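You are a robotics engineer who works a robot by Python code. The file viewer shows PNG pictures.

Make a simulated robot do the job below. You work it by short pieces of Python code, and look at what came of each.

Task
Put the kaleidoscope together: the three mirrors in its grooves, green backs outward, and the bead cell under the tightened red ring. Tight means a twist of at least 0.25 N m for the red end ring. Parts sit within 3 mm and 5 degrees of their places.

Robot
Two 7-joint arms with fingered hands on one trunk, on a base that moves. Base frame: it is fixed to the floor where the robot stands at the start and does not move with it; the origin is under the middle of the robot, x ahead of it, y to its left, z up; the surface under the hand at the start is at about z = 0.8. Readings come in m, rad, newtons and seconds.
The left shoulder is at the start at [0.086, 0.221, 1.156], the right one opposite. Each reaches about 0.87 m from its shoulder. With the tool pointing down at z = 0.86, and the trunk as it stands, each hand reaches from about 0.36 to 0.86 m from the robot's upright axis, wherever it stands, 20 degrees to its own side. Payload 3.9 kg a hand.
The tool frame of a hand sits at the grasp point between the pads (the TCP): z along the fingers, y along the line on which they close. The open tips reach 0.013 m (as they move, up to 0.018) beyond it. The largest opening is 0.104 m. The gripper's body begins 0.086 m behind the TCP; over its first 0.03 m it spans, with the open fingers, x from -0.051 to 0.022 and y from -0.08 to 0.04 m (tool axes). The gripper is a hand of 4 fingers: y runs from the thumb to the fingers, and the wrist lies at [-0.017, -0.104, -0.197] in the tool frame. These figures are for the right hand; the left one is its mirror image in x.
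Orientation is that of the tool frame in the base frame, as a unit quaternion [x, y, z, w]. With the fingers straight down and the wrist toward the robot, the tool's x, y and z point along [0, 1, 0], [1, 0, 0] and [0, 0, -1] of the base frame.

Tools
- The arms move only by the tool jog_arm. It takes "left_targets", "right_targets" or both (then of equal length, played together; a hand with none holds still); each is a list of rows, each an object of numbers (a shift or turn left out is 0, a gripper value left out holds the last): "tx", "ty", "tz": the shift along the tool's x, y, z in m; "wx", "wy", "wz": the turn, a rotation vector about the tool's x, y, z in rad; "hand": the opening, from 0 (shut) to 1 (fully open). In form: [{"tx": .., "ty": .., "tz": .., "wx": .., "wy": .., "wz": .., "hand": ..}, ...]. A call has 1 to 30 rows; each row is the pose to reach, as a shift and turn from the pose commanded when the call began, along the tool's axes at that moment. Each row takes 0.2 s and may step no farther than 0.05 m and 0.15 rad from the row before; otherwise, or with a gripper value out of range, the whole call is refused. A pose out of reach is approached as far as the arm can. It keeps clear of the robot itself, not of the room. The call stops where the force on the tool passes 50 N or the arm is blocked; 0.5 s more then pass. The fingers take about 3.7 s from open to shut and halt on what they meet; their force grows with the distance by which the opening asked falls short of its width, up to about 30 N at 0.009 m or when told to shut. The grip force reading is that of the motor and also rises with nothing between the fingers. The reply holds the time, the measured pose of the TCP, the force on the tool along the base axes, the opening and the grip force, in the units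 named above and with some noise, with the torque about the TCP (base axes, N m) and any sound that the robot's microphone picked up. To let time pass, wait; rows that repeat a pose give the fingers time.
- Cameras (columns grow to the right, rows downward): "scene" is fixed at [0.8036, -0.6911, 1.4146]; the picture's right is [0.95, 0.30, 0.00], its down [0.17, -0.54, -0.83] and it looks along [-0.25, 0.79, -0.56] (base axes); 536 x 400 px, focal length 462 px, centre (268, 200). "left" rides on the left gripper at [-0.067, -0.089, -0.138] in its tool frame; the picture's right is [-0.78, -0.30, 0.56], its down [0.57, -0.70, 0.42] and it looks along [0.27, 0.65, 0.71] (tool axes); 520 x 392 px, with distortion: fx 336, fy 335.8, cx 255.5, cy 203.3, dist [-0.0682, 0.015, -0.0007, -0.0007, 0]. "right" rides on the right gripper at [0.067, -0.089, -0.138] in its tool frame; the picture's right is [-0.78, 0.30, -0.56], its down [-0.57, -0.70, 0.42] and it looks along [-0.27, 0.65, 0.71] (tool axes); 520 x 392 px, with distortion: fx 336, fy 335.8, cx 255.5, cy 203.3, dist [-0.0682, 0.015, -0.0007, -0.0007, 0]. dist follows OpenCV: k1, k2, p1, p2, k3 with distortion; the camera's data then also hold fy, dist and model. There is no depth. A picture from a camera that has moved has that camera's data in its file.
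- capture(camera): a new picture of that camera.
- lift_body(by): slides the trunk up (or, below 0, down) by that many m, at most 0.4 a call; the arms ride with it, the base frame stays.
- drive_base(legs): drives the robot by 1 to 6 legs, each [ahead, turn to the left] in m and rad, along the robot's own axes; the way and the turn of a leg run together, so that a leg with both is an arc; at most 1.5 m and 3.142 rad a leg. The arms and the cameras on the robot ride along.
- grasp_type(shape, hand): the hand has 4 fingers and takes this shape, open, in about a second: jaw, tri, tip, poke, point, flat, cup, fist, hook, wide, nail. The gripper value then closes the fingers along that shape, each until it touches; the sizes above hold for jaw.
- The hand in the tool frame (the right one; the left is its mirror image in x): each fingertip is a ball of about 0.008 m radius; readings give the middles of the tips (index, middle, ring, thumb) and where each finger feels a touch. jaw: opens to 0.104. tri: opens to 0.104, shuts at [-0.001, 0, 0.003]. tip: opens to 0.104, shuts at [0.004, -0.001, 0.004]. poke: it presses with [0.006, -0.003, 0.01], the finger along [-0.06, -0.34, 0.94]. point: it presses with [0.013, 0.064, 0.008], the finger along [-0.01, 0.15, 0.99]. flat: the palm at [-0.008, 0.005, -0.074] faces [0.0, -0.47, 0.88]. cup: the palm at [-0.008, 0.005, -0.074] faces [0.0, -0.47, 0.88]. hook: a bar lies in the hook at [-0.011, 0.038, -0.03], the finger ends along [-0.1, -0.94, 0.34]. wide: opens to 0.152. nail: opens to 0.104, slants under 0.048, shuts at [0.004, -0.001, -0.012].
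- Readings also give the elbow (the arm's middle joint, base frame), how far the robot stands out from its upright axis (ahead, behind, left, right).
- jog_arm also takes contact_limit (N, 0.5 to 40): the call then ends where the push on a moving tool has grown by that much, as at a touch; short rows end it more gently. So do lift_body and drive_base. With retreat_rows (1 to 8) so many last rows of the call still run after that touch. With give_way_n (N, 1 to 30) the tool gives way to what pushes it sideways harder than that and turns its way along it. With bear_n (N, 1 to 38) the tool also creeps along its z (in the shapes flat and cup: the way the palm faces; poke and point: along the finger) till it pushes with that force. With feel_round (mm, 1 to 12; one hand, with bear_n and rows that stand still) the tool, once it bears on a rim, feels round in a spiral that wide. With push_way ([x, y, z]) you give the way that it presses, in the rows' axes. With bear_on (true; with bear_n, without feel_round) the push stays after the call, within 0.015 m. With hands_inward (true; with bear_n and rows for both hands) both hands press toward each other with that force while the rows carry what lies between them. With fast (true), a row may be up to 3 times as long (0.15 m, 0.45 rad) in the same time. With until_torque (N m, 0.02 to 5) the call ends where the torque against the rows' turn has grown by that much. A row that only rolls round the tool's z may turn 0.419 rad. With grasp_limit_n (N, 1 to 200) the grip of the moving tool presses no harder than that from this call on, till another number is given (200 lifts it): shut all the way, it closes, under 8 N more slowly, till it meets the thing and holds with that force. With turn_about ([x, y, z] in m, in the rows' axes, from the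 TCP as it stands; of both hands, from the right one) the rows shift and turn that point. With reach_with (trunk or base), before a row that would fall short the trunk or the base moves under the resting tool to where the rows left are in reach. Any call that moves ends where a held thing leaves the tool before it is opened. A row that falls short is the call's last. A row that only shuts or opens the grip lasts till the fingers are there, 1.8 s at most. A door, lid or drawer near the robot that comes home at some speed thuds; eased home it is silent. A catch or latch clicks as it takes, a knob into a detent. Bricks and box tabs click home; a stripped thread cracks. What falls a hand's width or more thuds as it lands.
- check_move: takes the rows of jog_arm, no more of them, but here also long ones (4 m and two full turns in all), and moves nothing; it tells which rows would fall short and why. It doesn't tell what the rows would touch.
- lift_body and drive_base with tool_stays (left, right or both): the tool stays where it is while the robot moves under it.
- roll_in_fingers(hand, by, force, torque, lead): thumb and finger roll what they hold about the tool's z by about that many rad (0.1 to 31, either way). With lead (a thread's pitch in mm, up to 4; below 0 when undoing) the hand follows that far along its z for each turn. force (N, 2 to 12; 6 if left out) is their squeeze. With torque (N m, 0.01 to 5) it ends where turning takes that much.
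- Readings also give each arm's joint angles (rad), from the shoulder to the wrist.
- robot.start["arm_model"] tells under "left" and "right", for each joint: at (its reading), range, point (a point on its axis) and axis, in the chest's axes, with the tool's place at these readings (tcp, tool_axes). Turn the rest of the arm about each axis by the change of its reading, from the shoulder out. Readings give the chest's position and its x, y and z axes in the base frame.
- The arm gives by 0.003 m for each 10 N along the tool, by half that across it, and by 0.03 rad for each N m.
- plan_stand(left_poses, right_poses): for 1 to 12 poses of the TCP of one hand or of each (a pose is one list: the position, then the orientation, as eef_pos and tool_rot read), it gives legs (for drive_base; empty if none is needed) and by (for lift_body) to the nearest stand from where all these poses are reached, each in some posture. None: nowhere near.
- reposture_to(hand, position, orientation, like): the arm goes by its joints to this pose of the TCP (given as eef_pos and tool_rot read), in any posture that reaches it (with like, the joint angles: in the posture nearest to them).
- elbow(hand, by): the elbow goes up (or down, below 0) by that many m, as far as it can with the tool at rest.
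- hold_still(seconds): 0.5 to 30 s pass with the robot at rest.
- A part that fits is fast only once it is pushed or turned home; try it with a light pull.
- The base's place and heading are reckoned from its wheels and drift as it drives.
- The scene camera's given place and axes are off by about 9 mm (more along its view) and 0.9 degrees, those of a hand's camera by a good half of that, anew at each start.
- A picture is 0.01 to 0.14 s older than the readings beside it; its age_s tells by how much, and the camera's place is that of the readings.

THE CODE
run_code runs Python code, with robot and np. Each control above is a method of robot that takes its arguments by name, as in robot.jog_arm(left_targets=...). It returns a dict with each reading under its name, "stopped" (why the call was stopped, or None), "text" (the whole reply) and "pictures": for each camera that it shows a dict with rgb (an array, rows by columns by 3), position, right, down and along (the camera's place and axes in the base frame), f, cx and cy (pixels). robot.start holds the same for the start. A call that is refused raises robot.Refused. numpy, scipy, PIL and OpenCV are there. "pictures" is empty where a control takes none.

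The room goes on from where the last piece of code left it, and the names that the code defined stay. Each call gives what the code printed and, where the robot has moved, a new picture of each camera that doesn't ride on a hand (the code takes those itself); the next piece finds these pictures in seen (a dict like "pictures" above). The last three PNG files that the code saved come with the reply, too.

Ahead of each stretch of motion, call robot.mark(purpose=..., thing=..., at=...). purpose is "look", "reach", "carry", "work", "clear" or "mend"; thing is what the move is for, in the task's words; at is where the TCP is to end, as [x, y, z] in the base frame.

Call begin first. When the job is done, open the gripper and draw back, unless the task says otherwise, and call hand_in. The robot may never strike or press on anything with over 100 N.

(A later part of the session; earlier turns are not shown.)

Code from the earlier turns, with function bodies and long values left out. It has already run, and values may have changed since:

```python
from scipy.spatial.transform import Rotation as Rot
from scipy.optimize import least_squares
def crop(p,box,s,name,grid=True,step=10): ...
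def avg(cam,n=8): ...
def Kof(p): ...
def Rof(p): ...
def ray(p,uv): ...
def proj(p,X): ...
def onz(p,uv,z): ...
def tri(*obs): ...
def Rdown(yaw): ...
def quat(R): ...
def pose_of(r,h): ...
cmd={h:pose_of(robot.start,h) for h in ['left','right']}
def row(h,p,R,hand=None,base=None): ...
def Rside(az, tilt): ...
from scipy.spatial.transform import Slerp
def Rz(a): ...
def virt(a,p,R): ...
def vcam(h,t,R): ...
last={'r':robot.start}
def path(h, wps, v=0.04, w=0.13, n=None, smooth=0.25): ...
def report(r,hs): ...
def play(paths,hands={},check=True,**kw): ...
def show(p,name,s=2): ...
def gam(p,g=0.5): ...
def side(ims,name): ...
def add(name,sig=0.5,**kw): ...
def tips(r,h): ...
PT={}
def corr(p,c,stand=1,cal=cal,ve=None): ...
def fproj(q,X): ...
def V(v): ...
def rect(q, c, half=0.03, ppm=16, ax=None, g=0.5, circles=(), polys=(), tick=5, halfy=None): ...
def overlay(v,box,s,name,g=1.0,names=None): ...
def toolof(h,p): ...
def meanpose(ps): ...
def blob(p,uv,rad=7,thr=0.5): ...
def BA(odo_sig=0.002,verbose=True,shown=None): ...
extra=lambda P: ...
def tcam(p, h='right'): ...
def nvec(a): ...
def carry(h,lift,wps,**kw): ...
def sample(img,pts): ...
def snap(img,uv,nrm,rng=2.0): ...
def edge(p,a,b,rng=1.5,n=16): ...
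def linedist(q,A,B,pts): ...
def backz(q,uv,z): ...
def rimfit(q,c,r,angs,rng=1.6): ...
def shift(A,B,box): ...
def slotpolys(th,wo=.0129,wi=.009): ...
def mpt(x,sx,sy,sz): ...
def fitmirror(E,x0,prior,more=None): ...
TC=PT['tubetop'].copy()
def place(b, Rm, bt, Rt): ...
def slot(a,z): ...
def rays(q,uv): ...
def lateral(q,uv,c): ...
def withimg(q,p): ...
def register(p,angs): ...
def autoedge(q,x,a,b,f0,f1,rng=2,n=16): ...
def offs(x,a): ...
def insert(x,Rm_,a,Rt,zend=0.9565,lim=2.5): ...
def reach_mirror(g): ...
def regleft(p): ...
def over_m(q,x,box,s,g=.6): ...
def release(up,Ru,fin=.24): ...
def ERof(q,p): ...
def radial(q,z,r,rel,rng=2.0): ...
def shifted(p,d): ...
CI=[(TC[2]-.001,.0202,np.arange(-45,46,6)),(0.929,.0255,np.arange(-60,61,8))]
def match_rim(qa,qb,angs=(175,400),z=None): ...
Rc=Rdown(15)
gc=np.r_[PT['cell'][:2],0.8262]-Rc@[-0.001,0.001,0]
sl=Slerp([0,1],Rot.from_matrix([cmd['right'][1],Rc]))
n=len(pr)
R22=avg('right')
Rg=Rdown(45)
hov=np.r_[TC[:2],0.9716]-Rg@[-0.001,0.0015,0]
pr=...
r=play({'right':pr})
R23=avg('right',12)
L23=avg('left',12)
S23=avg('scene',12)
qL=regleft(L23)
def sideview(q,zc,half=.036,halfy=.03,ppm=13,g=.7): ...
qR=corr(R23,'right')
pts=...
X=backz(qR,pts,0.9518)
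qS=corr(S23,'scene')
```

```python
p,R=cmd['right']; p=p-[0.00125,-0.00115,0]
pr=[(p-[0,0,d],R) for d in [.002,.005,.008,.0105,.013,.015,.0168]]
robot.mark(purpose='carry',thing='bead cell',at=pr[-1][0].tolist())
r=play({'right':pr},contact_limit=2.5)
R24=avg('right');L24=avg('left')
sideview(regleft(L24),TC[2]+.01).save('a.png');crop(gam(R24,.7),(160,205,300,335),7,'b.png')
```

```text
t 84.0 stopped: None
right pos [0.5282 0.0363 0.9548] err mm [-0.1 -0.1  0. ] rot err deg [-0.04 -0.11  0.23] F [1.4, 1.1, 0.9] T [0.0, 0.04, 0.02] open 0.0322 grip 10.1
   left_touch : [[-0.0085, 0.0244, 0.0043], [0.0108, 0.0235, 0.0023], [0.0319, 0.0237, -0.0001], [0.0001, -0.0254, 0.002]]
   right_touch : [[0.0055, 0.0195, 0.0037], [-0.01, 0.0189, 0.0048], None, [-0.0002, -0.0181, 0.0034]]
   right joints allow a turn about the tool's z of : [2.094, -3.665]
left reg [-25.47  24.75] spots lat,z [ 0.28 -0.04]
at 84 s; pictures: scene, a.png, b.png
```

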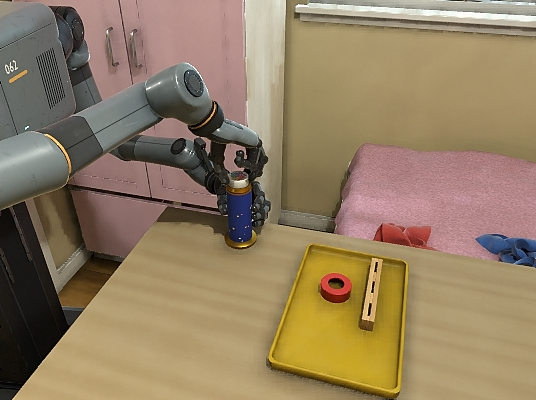

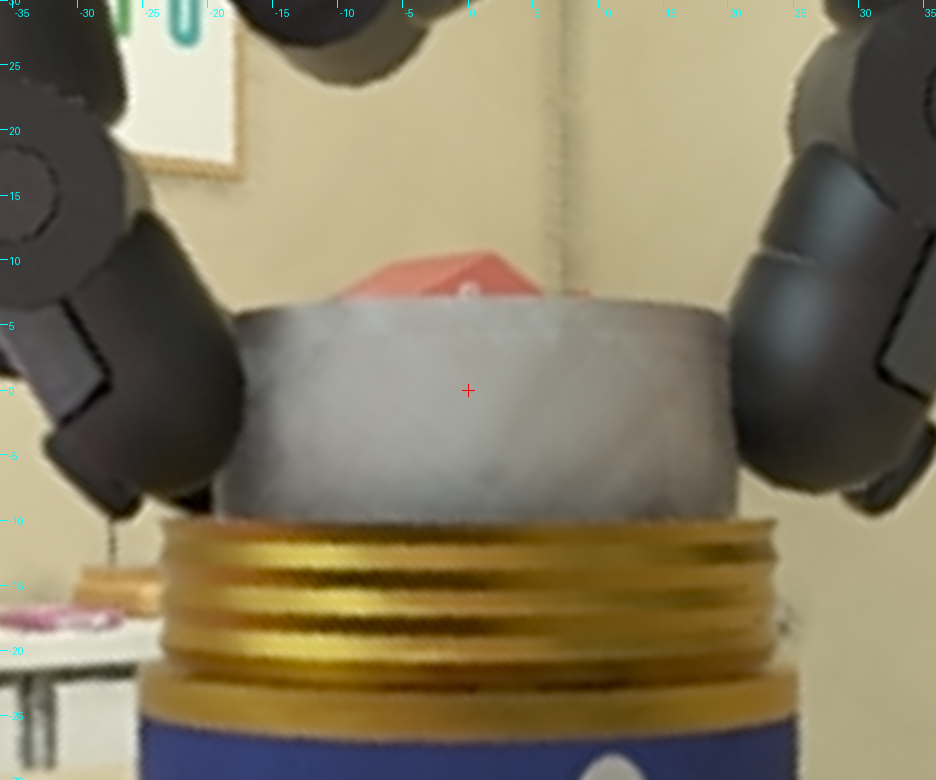

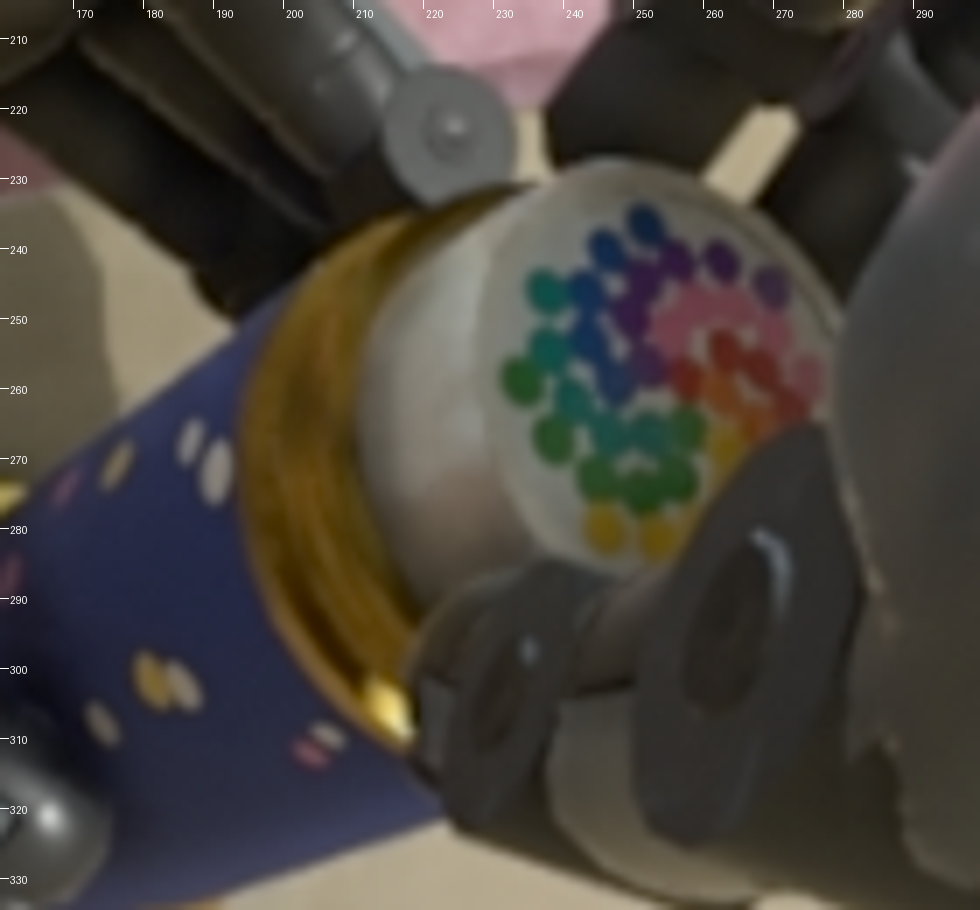

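```python
p,R=cmd['right']
Rr=Rdown(70); gr=np.r_[PT['ring'][:2],0.8225]-Rr@[-0.001,0.001,0]
robot.mark(purpose='clear',thing='bead cell',at=(p+[0,0,.03]).tolist())
pr=[(p,R),(p+[0,0,.0005],R),(p+[0,0,.002],R),(p+[0,0,.008],R),(p+[0,0,.02],Rdown(46)),(p+[0.004,-0.002,.032],Rdown(48))]
r=play({'right':pr},hands={'right':[.43,.47,.52,.57,.62,.66]})
L25=avg('left');R25=avg('right')
qL=regleft(L25); sideview(qL,TC[2]+.01).save('a.png');crop(gam(R25,.7),(140,205,300,350),6,'b.png')
pr=path('right',[([0.62,-0.005,0.98],Rdown(56)),(gr+[-0.02,0.008,0.075],Rdown(68)),(gr+[0,0,0.035],Rr)])+[(gr+[0,0,0.019],Rr),(gr+[0,0,0.007],Rr),(gr,Rr)]
print(robot.check_move(right_targets=[row('right',*x) for x in pr])['text'])
```

```text
t 86.7 stopped: None
right pos [0.5322 0.0342 0.9884] err mm [-0.1 -0.2  1.6] rot err deg [-0.15 -0.07 -0.09] F [-0.3, -0.4, -0.3] T [-0.01, 0.0, 0.04] open 0.0692 grip 0.0
   left_touch : [[-0.0087, 0.0243, 0.0041], [0.0112, 0.0239, 0.0026], [0.0321, 0.0236, 0.0], [-0.0004, -0.0251, 0.0016]]
   right joints allow a turn about the tool's z of : [2.269, -3.491]
left reg [-25.41  24.76] spots lat,z [ 0.28 -0.08]
every row is in reach
right fingertips at the last pose, as now bent (base frame): [[0.751, -0.023, 0.818], [0.772, -0.03, 0.818], [0.773, -0.082, 0.876], [0.733, -0.106, 0.819]]
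at 87 s; pictures: scene, a.png, b.png
```

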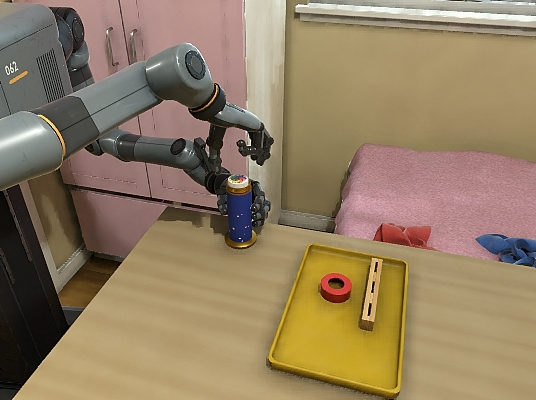

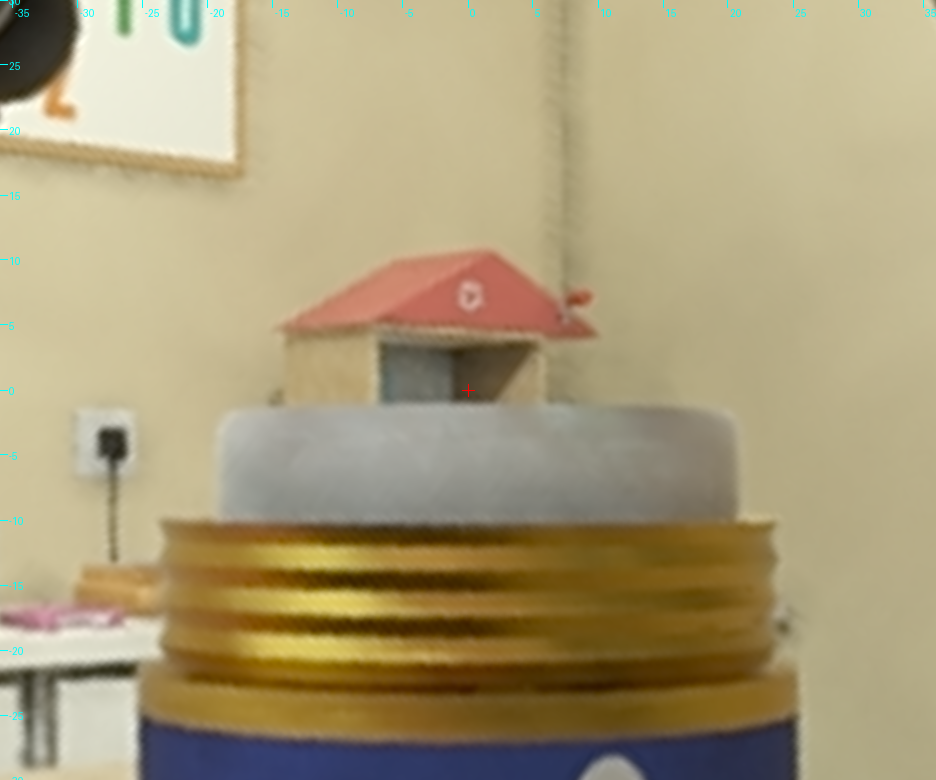

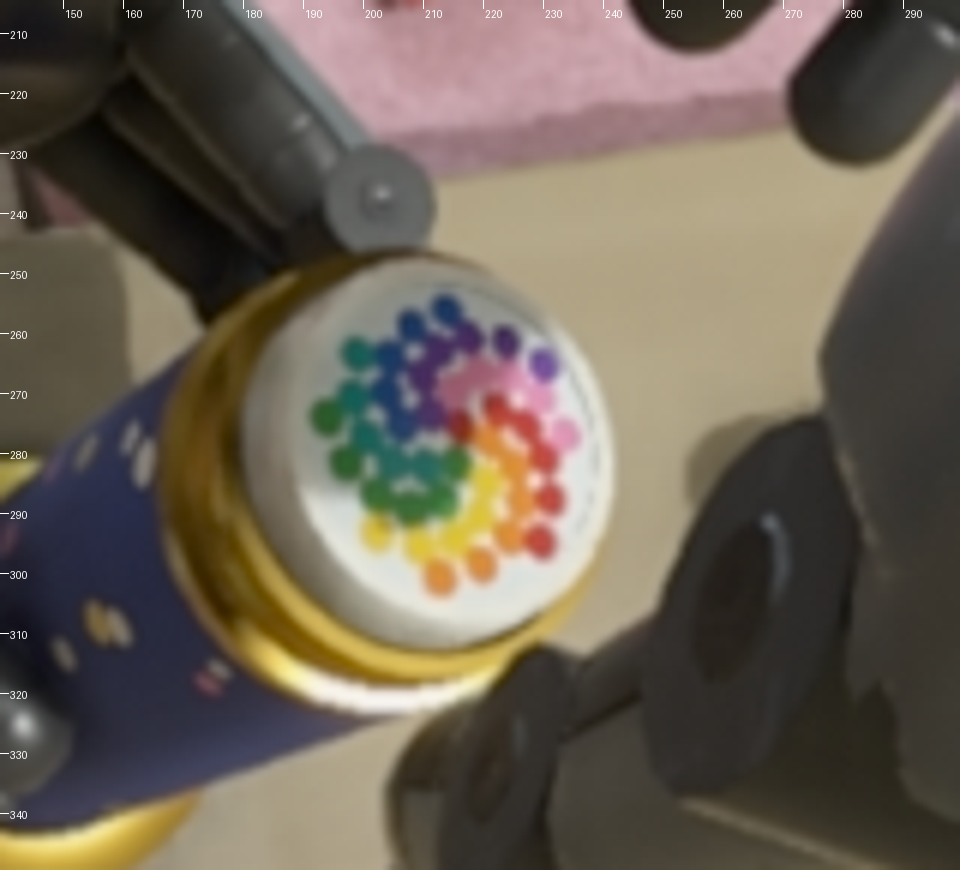

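```python
n=len(pr)
robot.mark(purpose='reach',thing='red end ring',at=gr.tolist())
r=play({'right':pr+[pr[-1]]*4},hands={'right':[.7]*n+[.63,.56,0,0]},grasp_limit_n=16)
print(r['right_fingertips'])
R26=avg('right')
crop(gam(R26,.7),(130,170,340,370),4,'a.png')
```

```text
t 92.2 stopped: None
right pos [ 0.748  -0.0637  0.8206] err mm [ 0.2  1.2 -1.9] rot err deg [ 0.17  0.32 -0.28] F [0.2, -0.1, -0.2] T [-0.03, 0.01, 0.02] open 0.0463 grip 16.3
   left_mean force : [0.27, -0.13, 0.46]
   left_touch : [[-0.0086, 0.024, 0.0043], [0.0106, 0.0246, 0.003], [0.0318, 0.0234, -0.0002], [-0.0002, -0.025, 0.0029]]
   right_mean force : [0.02, -0.01, -0.07]
   right_touch : [[0.0076, 0.0251, 0.0035], [-0.01, 0.0268, 0.0043], None, [-0.0023, -0.0265, 0.003]]
   right joints allow a turn about the tool's z of : [2.443, -0.175]
[[0.0096, 0.0308, 0.0033], [-0.0107, 0.0327, 0.0036], [-0.0298, -0.0075, -0.0598], [-0.0019, -0.0332, 0.0033]]
at 92 s; pictures: scene, a.png
```

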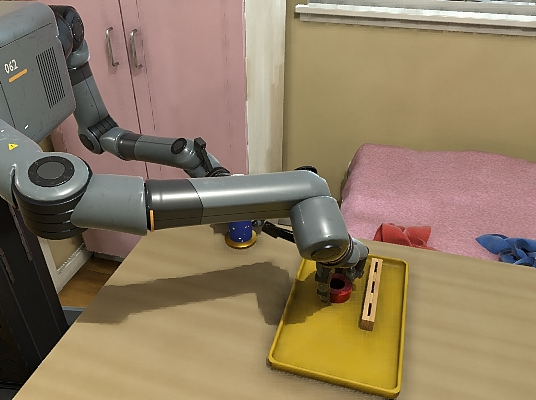

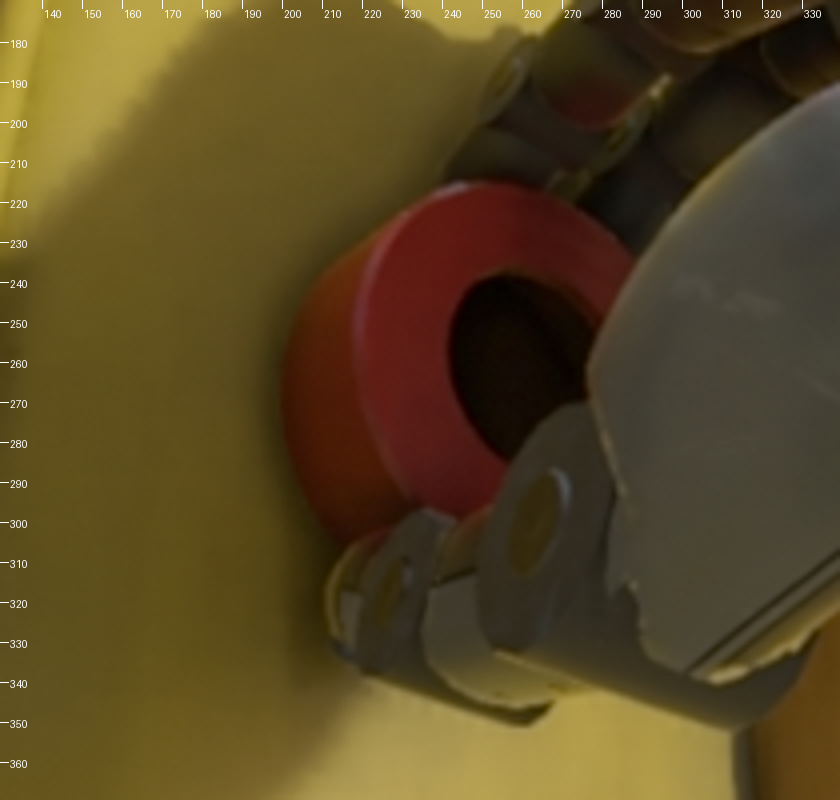

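```python
cT=np.array([-0.0033,0.0003,0])
Rg=Rdown(160); hov=np.r_[TC[:2],0.972]-Rg@cT+[0,0.0015,0]
pr=carry('right',[0.006,0.018],[([0.725,-0.055,0.89],Rdown(82)),([0.65,-0.02,0.965],Rdown(117)),([0.565,0.022,0.987],Rdown(150)),(hov,Rg)])
robot.mark(purpose='carry',thing='red end ring',at=hov.tolist())
r=play({'right':pr}); print(r['right_joint angles'],r['right_fingertips'])
R27=avg('right',12);L27=avg('left',12);S27=avg('scene',12)
qL=regleft(L27); sideview(qL,TC[2]+.012).save('a.png');crop(gam(R27,.7),(150,195,310,345),6,'b.png');crop(gam(S27,.8),(210,140,275,205),12,'c.png')
```

```text
t 95.9 stopped: None
right pos [0.5301 0.0324 0.972 ] err mm [-0.4 -1.5  0. ] rot err deg [-0.26  0.38 -0.04] F [-0.3, -0.2, -0.6] T [0.01, 0.03, 0.0] open 0.046 grip 15.9
   left_touch : [[-0.0089, 0.0239, 0.0043], [0.0113, 0.0237, 0.0039], [0.0319, 0.0237, -0.0011], [0.0002, -0.025, 0.0027]]
   right_touch : [[0.0082, 0.0261, 0.0042], [-0.0104, 0.0266, 0.0029], None, [-0.0022, -0.0266, 0.0026]]
   right joints allow a turn about the tool's z of : [4.189, -1.571]
[1.279, 0.749, -0.932, 1.463, 2.091, -1.815, -1.515] [[0.0096, 0.0308, 0.0033], [-0.0107, 0.0327, 0.0036], [-0.0296, -0.0059, -0.0635], [-0.0004, -0.0332, 0.003]]
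left reg [-25.34  24.87] spots lat,z [ 0.21 -0.12]
at 96 s; pictures: scene, a.png, b.png, c.png
```

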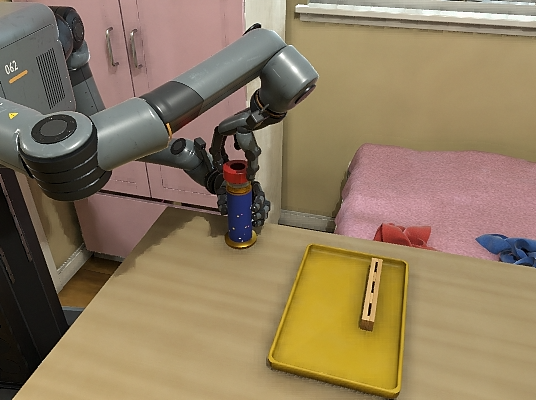

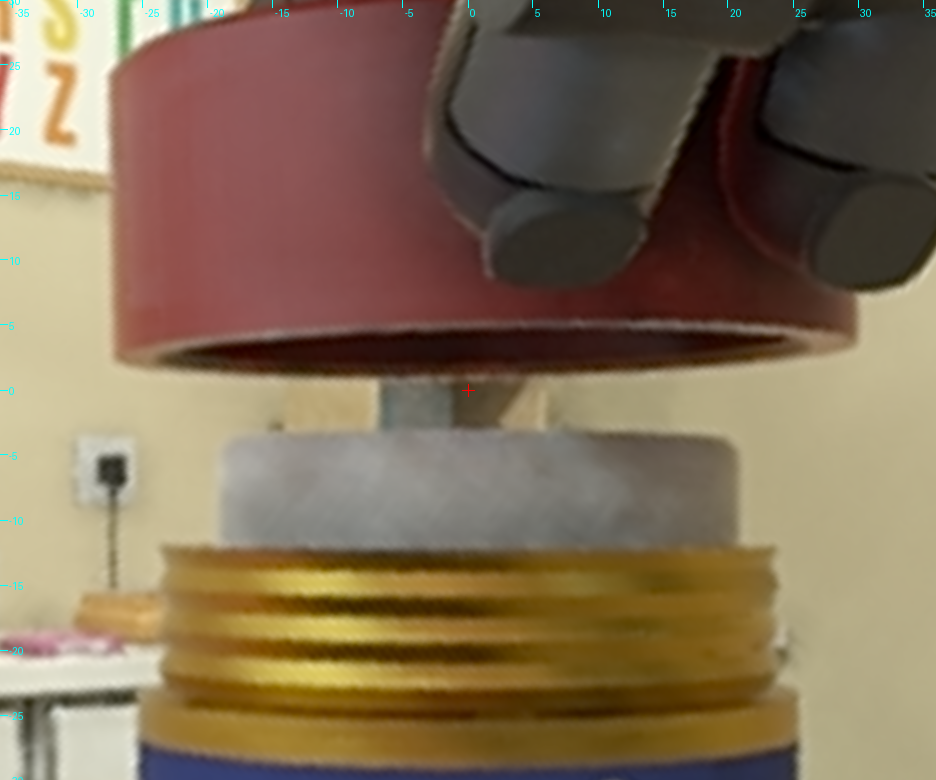

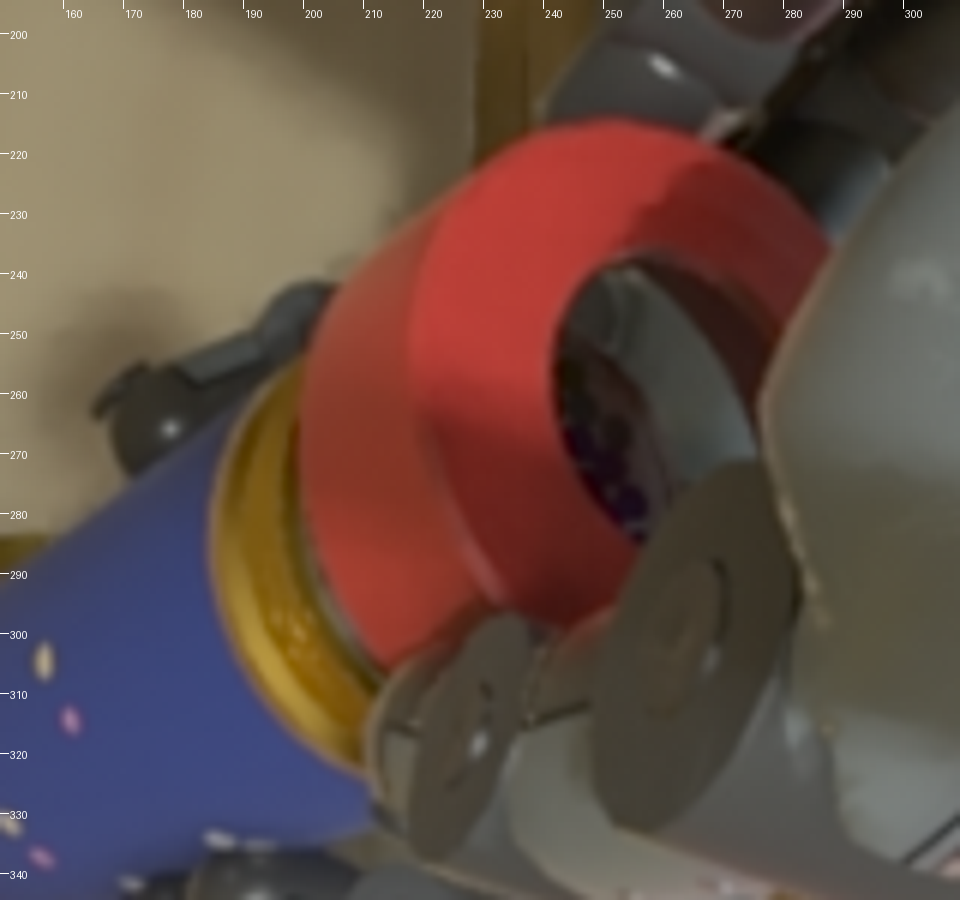

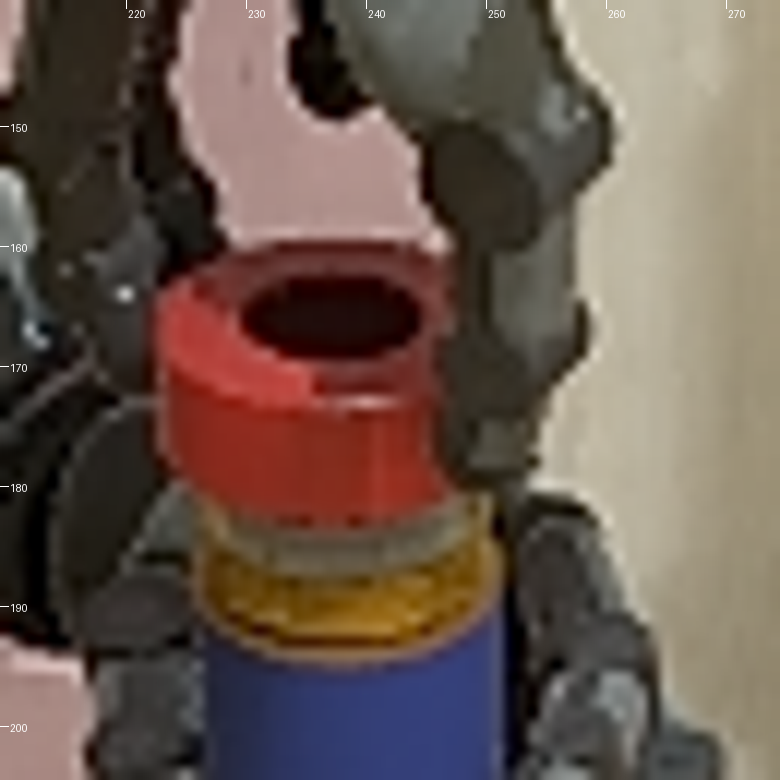

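```python
def circ(c,R,r,dz,n=180):
    a=np.linspace(0,2*np.pi,n+1); return c+(np.c_[r*np.cos(a),r*np.sin(a),np.full(n+1,dz)])@R.T
def curvedist(q,X,pts):
    uv=fproj(q,X); k=np.argmin(np.linalg.norm(pts[:,None]-(uv[:-1]+uv[1:])[None]/2,axis=2),1)
    d=uv[k+1]-uv[k]; d/=np.linalg.norm(d,axis=1)[:,None]; e=pts-uv[k]; return e[:,0]*d[:,1]-e[:,1]*d[:,0]
def sil(q,c,ax,r,pts):
    v=rays(q,pts); n=np.cross(v,ax); n/=np.linalg.norm(n,axis=1)[:,None]; return (np.abs(n@(c-q['position']))-r)*2000
def poly(p,pts,rng=1.5,n=3): return np.vstack([edge(p,a,b,rng,n) for a,b in zip(pts[:-1],pts[1:])])
qR=corr(R27,'right')
col=poly(R27,[(188,262),(184.8,274),(184.5,286),(186.7,297),(192,309),(200,318),(208,323)],2)
s1=edge(R27,(152,286),(184,264),2.5,10);s2=edge(R27,(195,335.8),(209,330.5),2,5)
def rr(d):
    q=dict(qR);q['position']=qR['position']-d/1000
    return np.r_[curvedist(q,circ(TC,np.eye(3),.0252,-.0141),col),sil(q,TC,[0,0,1],.025,s1),sil(q,TC,[0,0,1],.025,s2)*.5,d[2]/3]
s=least_squares(rr,np.array([1.5,2.5,0]),loss='soft_l1',f_scale=.3); print('reg',s.x,np.std(s.fun)); qR['position']=qR['position']-s.x/1000
d=TC[:2]-qL['position'][:2]; d/=np.linalg.norm(d); ax=np.array([[d[1],-d[0],0],[0,0,1]])
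sv=lambda pts:fproj(qL,np.r_[TC[:2],TC[2]+.012]+np.array(pts)/1000@ax)
Lfar=poly(L27,sv([(-25,1.9),(-18,1.3),(-9,1.0)]));Lfar2=poly(L27,sv([(8,1.2),(18,1.9),(27,2.9)]))
Ls=np.vstack([edge(L27,*sv([(-27.2,4),(-27.5,14)]),1.5,8),edge(L27,*sv([(30,4.5),(30,7)]),1.5,4)])
Lt=poly(L27,sv([(-26,25.3),(-22,27.6),(-18,28.8)]))
Rb=poly(R27,[(203.5,245),(200,256),(199,268),(200.5,281),(204.5,293),(211,304)])
Rtp=np.vstack([poly(R27,[(227,222),(236,216)]),poly(R27,[(241,215),(251,214.3),(262,216.7),(274,223.5),(286,234)])])
Rh=poly(R27,[(252,237.5),(245,243),(241.6,252),(242,264),(247,277),(254,284)])
def fr(x):
    c=x[:3];R=Rot.from_rotvec([x[3],x[4],0]).as_matrix();r_,h=x[5:7]
    return [curvedist(qL,circ(c,R,r_-.0004,0),np.vstack([Lfar,Lfar2])),sil(qL,c,R[:,2],r_,Ls),curvedist(qL,circ(c,R,r_-.0005,h),Lt),curvedist(qR,circ(c,R,r_-.0002,0.0002),Rb),curvedist(qR,circ(c,R,r_-.0005,h),Rtp),curvedist(qR,circ(c,R,x[7],h),Rh)]
s=least_squares(lambda x:np.concatenate(fr(x)),np.r_[TC[:2],.958,0,0,.028,.022,.0145],x_scale=.001,loss='soft_l1',f_scale=.3)
xr=s.x; print('ring off',(xr[:3]-TC)*1000,'tilt',np.degrees(xr[3:5]),'dims',xr[5:]*1000,[round(float(np.sqrt(np.mean(o**2))),2) for o in fr(xr)])
```

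```text
reg [-0.3266  4.102  -1.9239] 1.0632362645534463
ring off [-0.142  -1.3494 14.8713] tilt [-0.6442  0.8411] dims [28.0487 21.1267 14.4903] [0.29, 0.61, 0.42, 0.21, 0.67, 0.14]
at 96 s; pictures: none, as the robot has not moved
```

```python
c0=TC+np.array([-0.0005,-0.0013,0.0149]); Rring=Rot.from_rotvec([xr[3],xr[4],0]).as_matrix()
p,R=place(c0,Rring,TC+[0,0,0.0149],np.eye(3))
ringT=(R.T@(TC+[0,0,0.0149]-p)); Rlevel=R.copy(); print('ring bottom centre in commanded tool frame',ringT)
pr=[(p-[0,0,d],R) for d in [.002,.0055,.009,.012,.0135,.015,.0162,.0174,.0186,.0198,.021]]
robot.mark(purpose='carry',thing='red end ring',at=(p-[0,0,.018]).tolist())
r=play({'right':pr},contact_limit=2.5); print(r['left_wrist_force'])
L28=avg('left');R28=avg('right')
sideview(regleft(L28),TC[2]+.002).save('a.png');crop(gam(R28,.7),(150,195,310,345),6,'b.png')
```

```text
ring bottom centre in commanded tool frame [-0.0005 -0.0002  0.014 ]
t 98.2 stopped: stopped in row 9 (right hand): the force on the tool changed by as much as was asked; the commanded pose now lies on the row's line, as far along as the tool got
right pos [0.5303 0.0352 0.9561] err mm [-0.5  0.2  5.1] rot err deg [ 0.    0.32 -0.11] F [-0.4, 1.0, 1.1] T [-0.02, -0.03, -0.01] open 0.0464 grip 15.7
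   left_touch : [[-0.0092, 0.0239, 0.0039], [0.0111, 0.0239, 0.0024], [0.0318, 0.0231, -0.0003], [-0.0008, -0.0249, 0.0022]]
   right_touch : [[0.0078, 0.0261, 0.004], [-0.0107, 0.0273, 0.0041], None, [-0.0025, -0.0259, 0.0034]]
   right joints allow a turn about the tool's z of : [4.189, -1.745]
   stopped in row 9 (right hand) : the force on the tool changed by as much as was asked; the commanded pose now lies on the row's line, as far along as the tool got
[0.1, -1.0, -0.9]
left reg [-25.42  24.76] spots lat,z [ 0.38 -0.02]
at 98 s; pictures: scene, a.png, b.png
```

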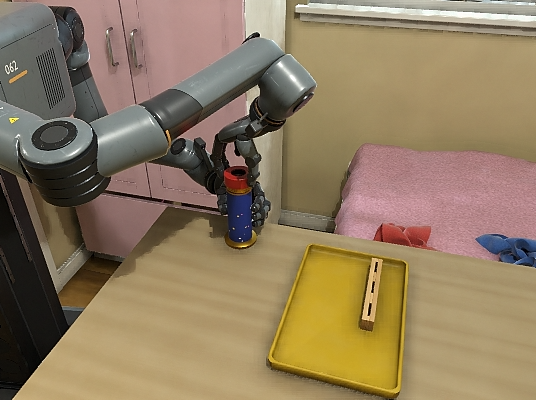

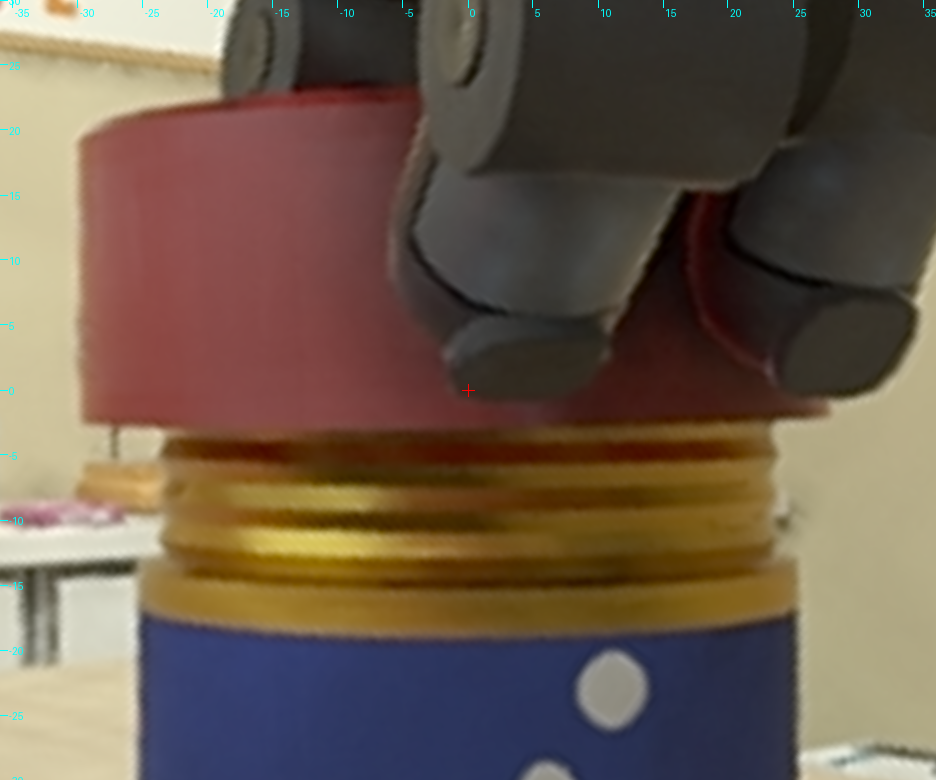

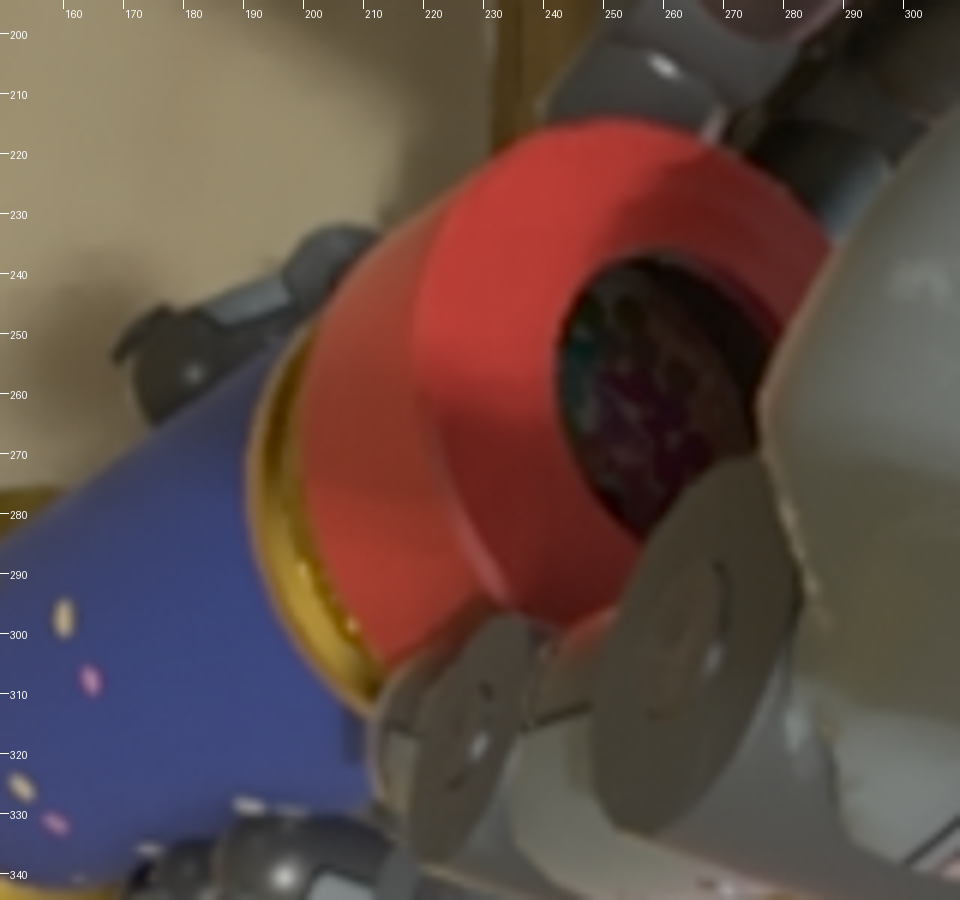

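```python
cmd['right']=(np.r_[p[:2],0.9558],R)
L28=avg('left',12);R28=avg('right',12);qL=regleft(L28)
sv=lambda pts,zc=TC[2]+.002:fproj(qL,np.r_[TC[:2],zc]+np.array(pts)/1000@ax)
print('ring left',lateral(qL,edge(L28,*sv([(-29.7,0),(-30,14)]),2,6),TC))
print('collar',lateral(qL,edge(L28,*sv([(-25.3,-14.5),(-25.3,-16.5)]),2,3),TC),lateral(qL,edge(L28,*sv([(25.3,-14.5),(25.3,-16.5)]),2,3),TC))
pts=poly(L28,sv([(-23,-17.8),(-12,-18.7),(0,-18.9),(12,-18.6),(23,-17.6)]))
s=least_squares(lambda x:curvedist(qL,circ(TC,np.eye(3),.0251,x[0]),pts),[-.015],x_scale=.001); zcol=s.x[0]; print('collar z',zcol,np.std(s.fun))
pts=poly(L28,sv([(-20,-3),(-10,-3),(0,-2.8),(10,-2.6),(20,-2.3)]));  print('ring lower edge',lateral(qL,pts,TC)[1].round(4), qL['position'])
qR=shifted(R28,[1,3])
def fitc(q,pts,z,r_):
    X=backz(q,pts,z); s=least_squares(lambda c:np.linalg.norm(X[:,:2]-TC[:2]-c,axis=1)-r_,[0,0]); return s.x*1000,np.std(s.fun)*1000
col=poly(R28,[(195,258),(191.5,268),(190.5,279),(192.5,291),(198,302),(207,311)],2)
Rb=poly(R28,[(203.5,246),(200,256),(199.3,268),(201,281),(204.7,293),(211,304)])
print(fitc(qR,col,TC[2]+zcol,.0251),fitc(qR,Rb,0.9428,.0281))
```

```text
left reg [-25.42  24.76] spots lat,z [ 0.38 -0.02]
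ring left (array([-29.2134, -29.3628, -29.5112, -29.3853, -29.3514, -29.3631]), array([0.9451, 0.9479, 0.9506, 0.9533, 0.956 , 0.9587]))
collar (array([-24.9494, -25.0443, -25.1869]), array([0.931, 0.93 , 0.929])) (array([25.0904, 25.0904, 25.0907]), array([0.931, 0.93 , 0.929]))
collar z -0.014032687568980958 0.07647208457694657
ring lower edge [0.942  0.942  0.942  0.9421 0.9421 0.9422 0.9423 0.9423 0.9425 0.9426] [0.4082 0.1417 0.9458]
(array([-0.38  , -0.4177]), np.float64(0.3933756329133849)) (array([-1.2847,  0.7756]), np.float64(0.2697725678085243))
at 98 s; pictures: none, as the robot has not moved
```

```python
Rring=Rot.from_rotvec(-np.radians(0.7)*np.array([0.743,-0.669,0])).as_matrix()
p1,R1=place(TC+[-0.0003,0.0017,0],Rring,TC,np.eye(3))
robot.mark(purpose='carry',thing='red end ring',at=(p1-[0,0,.002]).tolist())
pr=path('right',[(p1,R1)],n=3)+[(p1,R1)]*2
r=play({'right':pr},bear_n=2); print(r['left_wrist_force']); print(r['text'][-500:])
L29=avg('left',12);R29=avg('right',12)
sideview(regleft(L29),TC[2]+.002).save('a.png');crop(gam(R29,.7),(150,195,310,345),6,'b.png')
```

```text
t 99.8 stopped: None
right pos [0.5305 0.0313 0.9535] err mm [-0.5 -1.9 -2.3] rot err deg [ 0.27  0.07 -0.2 ] F [-1.2, 0.1, -0.4] T [0.02, 0.0, 0.0] open 0.0467 grip 15.4
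   left_mean force : [0.29, -0.32, -0.08]
   left_touch : [[-0.0096, 0.0236, 0.0036], [0.0104, 0.0244, 0.0036], [0.0316, 0.0233, -0.0007], [-0.0002, -0.026, 0.0016]]
   right_mean force : [-0.31, 0.6, 0.16]
   right_touch : [[0.0074, 0.0257, 0.0037], [-0.01, 0.0266, 0.0051], None, [-0.0019, -0.027, 0.0029]]
   right joints allow a turn about the tool's z of : [4.189, -1.745]
[1.3, -1.2, -0.1]
57, 0.0037], [-0.01, 0.0266, 0.0051], -, [-0.0019, -0.027, 0.0029]]
right_joint angles: [1.237, 0.761, -0.932, 1.501, 2.051, -1.77, -1.545]
right_elbow: [0.4106, -0.2666, 1.1239]
right joints allow a turn about the tool's z of: [4.189, -1.745]
trunk travel left (down, up): [-0.6, 0.34]
robot x, y, heading: [-0.0005, 0.0005, 0.196]
stands out: [0.677, 0.241, 0.337, 0.419]
chest position: [-0.0006, -0.0004, 1.1474]
chest axes: [[0.9803, 0.1975, -0.0002], [-0.1975, 0.9803, 0.0], [0.0002, 0.0, 1.0]]
left reg [-25.46  24.77] spots lat,z [ 0.38 -0.03]
at 100 s; pictures: scene, a.png, b.png
```

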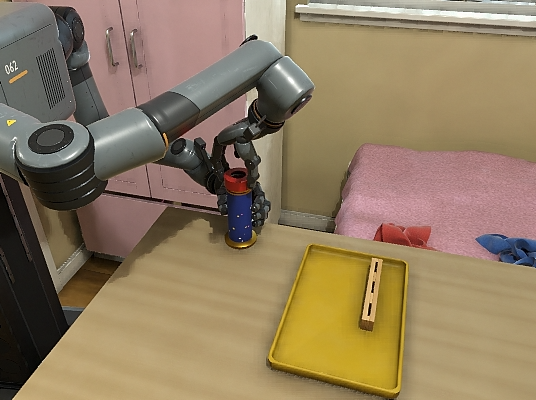

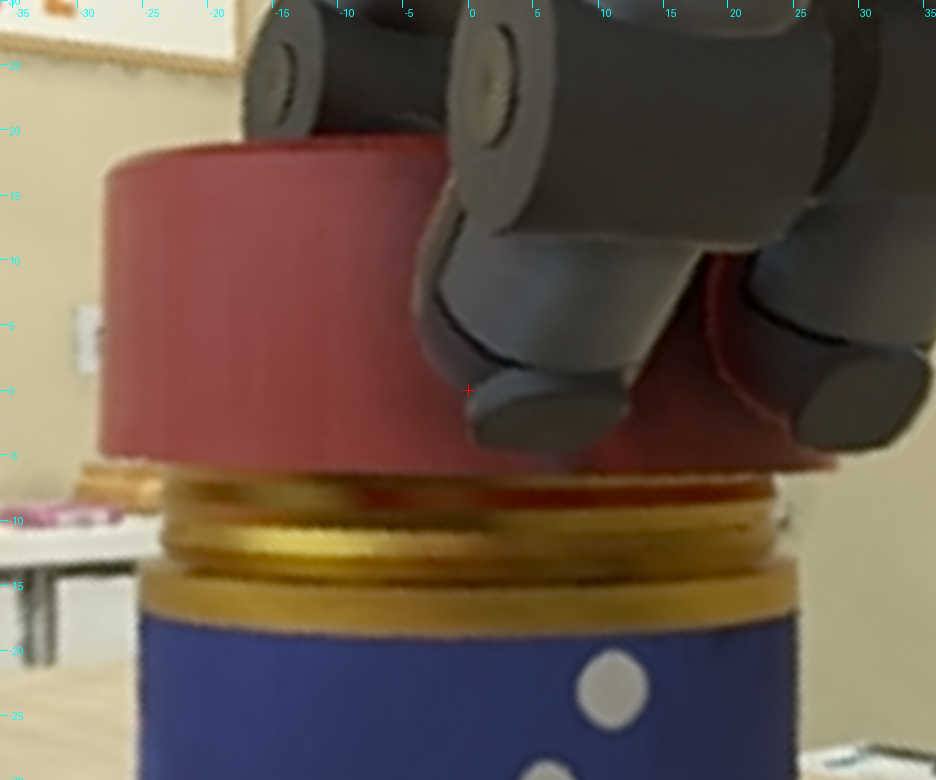

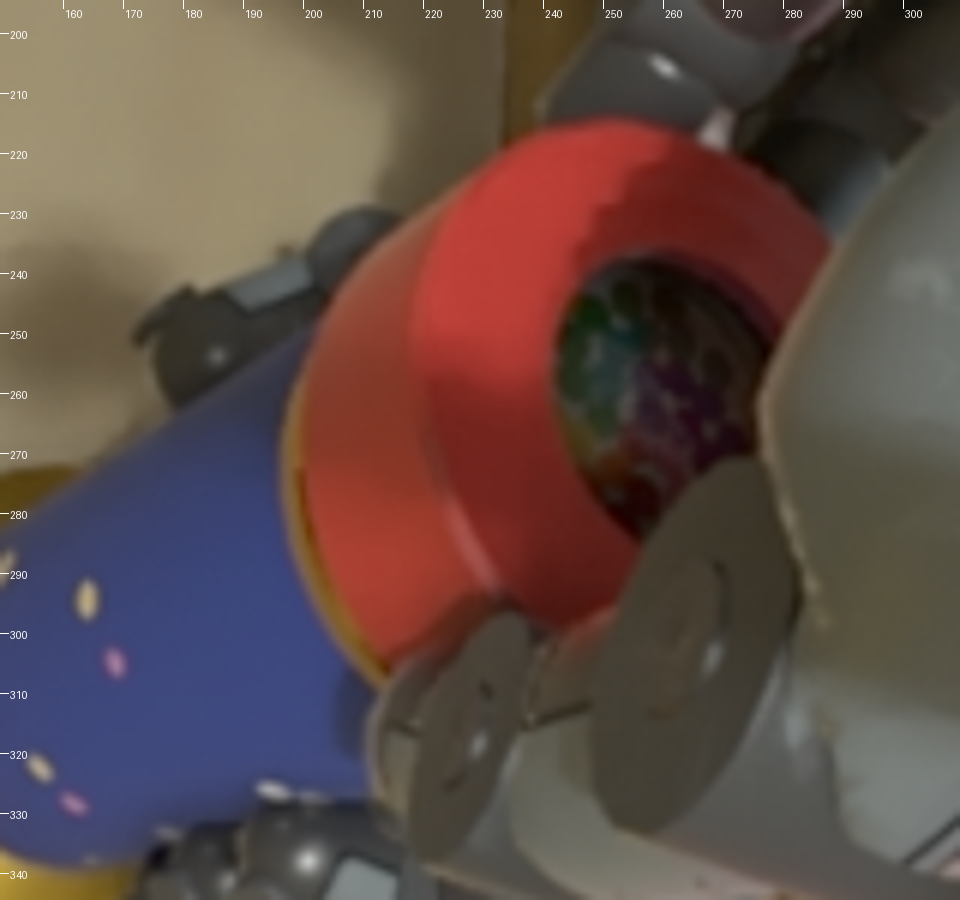

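```python
cmd['right']=(np.r_[p1[:2],0.953],R1)
Rmid=Rot.from_rotvec(-np.radians(0.45)*np.array([0.743,-0.669,0])).as_matrix()@R1
def stroke(total,R0s=None,step=0.142):
    p0,R0c=cmd['right']; R0s=R0c if R0s is None else R0s
    n=int(np.ceil(abs(total)/step+0.9)); sp=np.ones(n); sp[0]=.5; sp[-1]=.6; an=np.cumsum(sp)/sp.sum()*total
    c=np.r_[TC[:2],p0[2]]
    return [(c+Rz(-a)@(p0-c),Rz(-a)@R0s) for a in an]
pr=[(cmd['right'][0],Rmid)]+stroke(np.radians(195),Rmid)
robot.mark(purpose='work',thing='red end ring',at=pr[-1][0].tolist())
r=play({'right':pr},bear_n=3,until_torque=0.2); print(r['left_wrist_force'],r['left_ft_torque'],r['right_joint angles'])
L30=avg('left',8);R30=avg('right',8)
sideview(regleft(L30),TC[2]+.002).save('a.png');crop(gam(R30,.7),(150,195,310,345),6,'b.png')
```

```text
NOT MOVED right hand would fall short: row 24, 25, 26 (row 24: joint 6, 7 at its end (1 is at the shoulder); short by 0.001 m and 1.396 rad; another posture of the arm reaches the last pose; with reach_with the robot looks for a place from which the rows are in reach)
right fingertips at the last pose, as now bent (base frame): [[0.563, 0.027, 0.949], [0.552, 0.009, 0.949], [0.512, 0.016, 1.018], [0.505, 0.056, 0.951]]
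Traceback (most recent call last):
  File "code60", line 11, in <module>
    r=play({'right':pr},bear_n=3,until_torque=0.2); print(r['left_wrist_force'],r['left_ft_torque'],r['right_joint angles'])
  File "code7", line 35, in play
    if 'fall short' in c['text']: print('NOT MOVED',c['text']); raise RuntimeError('reach')
                                                                ^^^^^^^^^^^^^^^^^^^^^^^^^^^
RuntimeError: reach
at 100 s; pictures: scene
```

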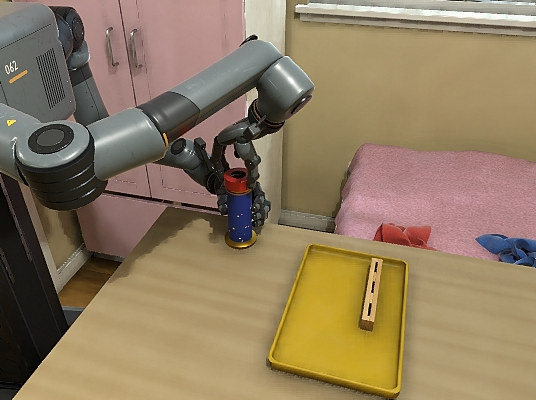

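```python
def unwrap(rows):
    prev=np.zeros(3)
    for d in rows:
        w=np.array([d['wx'],d['wy'],d['wz']]); nw=np.linalg.norm(w)
        if nw>1:
            alt=w-2*np.pi*w/nw
            if np.linalg.norm(alt-prev)<np.linalg.norm(w-prev): w=alt
        d['wx'],d['wy'],d['wz']=map(float,w); prev=w
    return rows
def play(paths,hands={},check=True,**kw):
    args={}
    for h,pl in paths.items():
        hv=hands.get(h)
        if hv is None or np.isscalar(hv): hv=[hv]*len(pl)
        args[h+'_targets']=unwrap([row(h,p,R,hv[i]) for i,(p,R) in enumerate(pl)])
    if check:
        c=robot.check_move(**args)
        if 'fall short' in c['text']: print('NOT MOVED',c['text']); raise RuntimeError('reach')
    r=robot.jog_arm(**args,**kw); last['r']=r
    for h,pl in paths.items(): cmd[h]=(np.array(pl[-1][0]),pl[-1][1])
    report(r,paths.keys())
    if r['stopped'] or 'bear_n' in kw or 'give_way_n' in kw:
        for h in paths: cmd[h]=pose_of(r,h)
    return r
r=play({'right':pr},bear_n=3,until_torque=0.2); print(r['left_wrist_force'],r['left_ft_torque'],r['right_joint angles'])
L30=avg('left',8);R30=avg('right',8)
sideview(regleft(L30),TC[2]+.002).save('a.png');crop(gam(R30,.7),(150,195,310,345),6,'b.png')
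```

```text
t 107.2 stopped: None
right pos [0.5311 0.0374 0.9509] err mm [-1.2 -0.4 -2.1] rot err deg [-0.24 -0.18  0.03] F [1.5, 3.5, 2.2] T [0.03, -0.01, 0.05] open 0.0465 grip 16.3
   left_touch : [[-0.0085, 0.0235, 0.0043], [0.0107, 0.0241, 0.0035], [0.0322, 0.0234, 0.0001], [0.0001, -0.0248, 0.0022]]
   right_touch : [[0.0076, 0.0251, 0.0038], [-0.0106, 0.0262, 0.0031], None, [0.0001, -0.0269, 0.003]]
   right joints allow a turn about the tool's z of : [1.396, -5.061]
[-0.2, -3.7, -0.4] [0.03, 0.0, -0.03] [1.243, 0.754, -1.206, 2.061, 0.932, -2.03, 2.211]
left reg [-24.86  25.27] spots lat,z [ 0.21 -0.1 ]
at 107 s; pictures: scene, a.png, b.png
```

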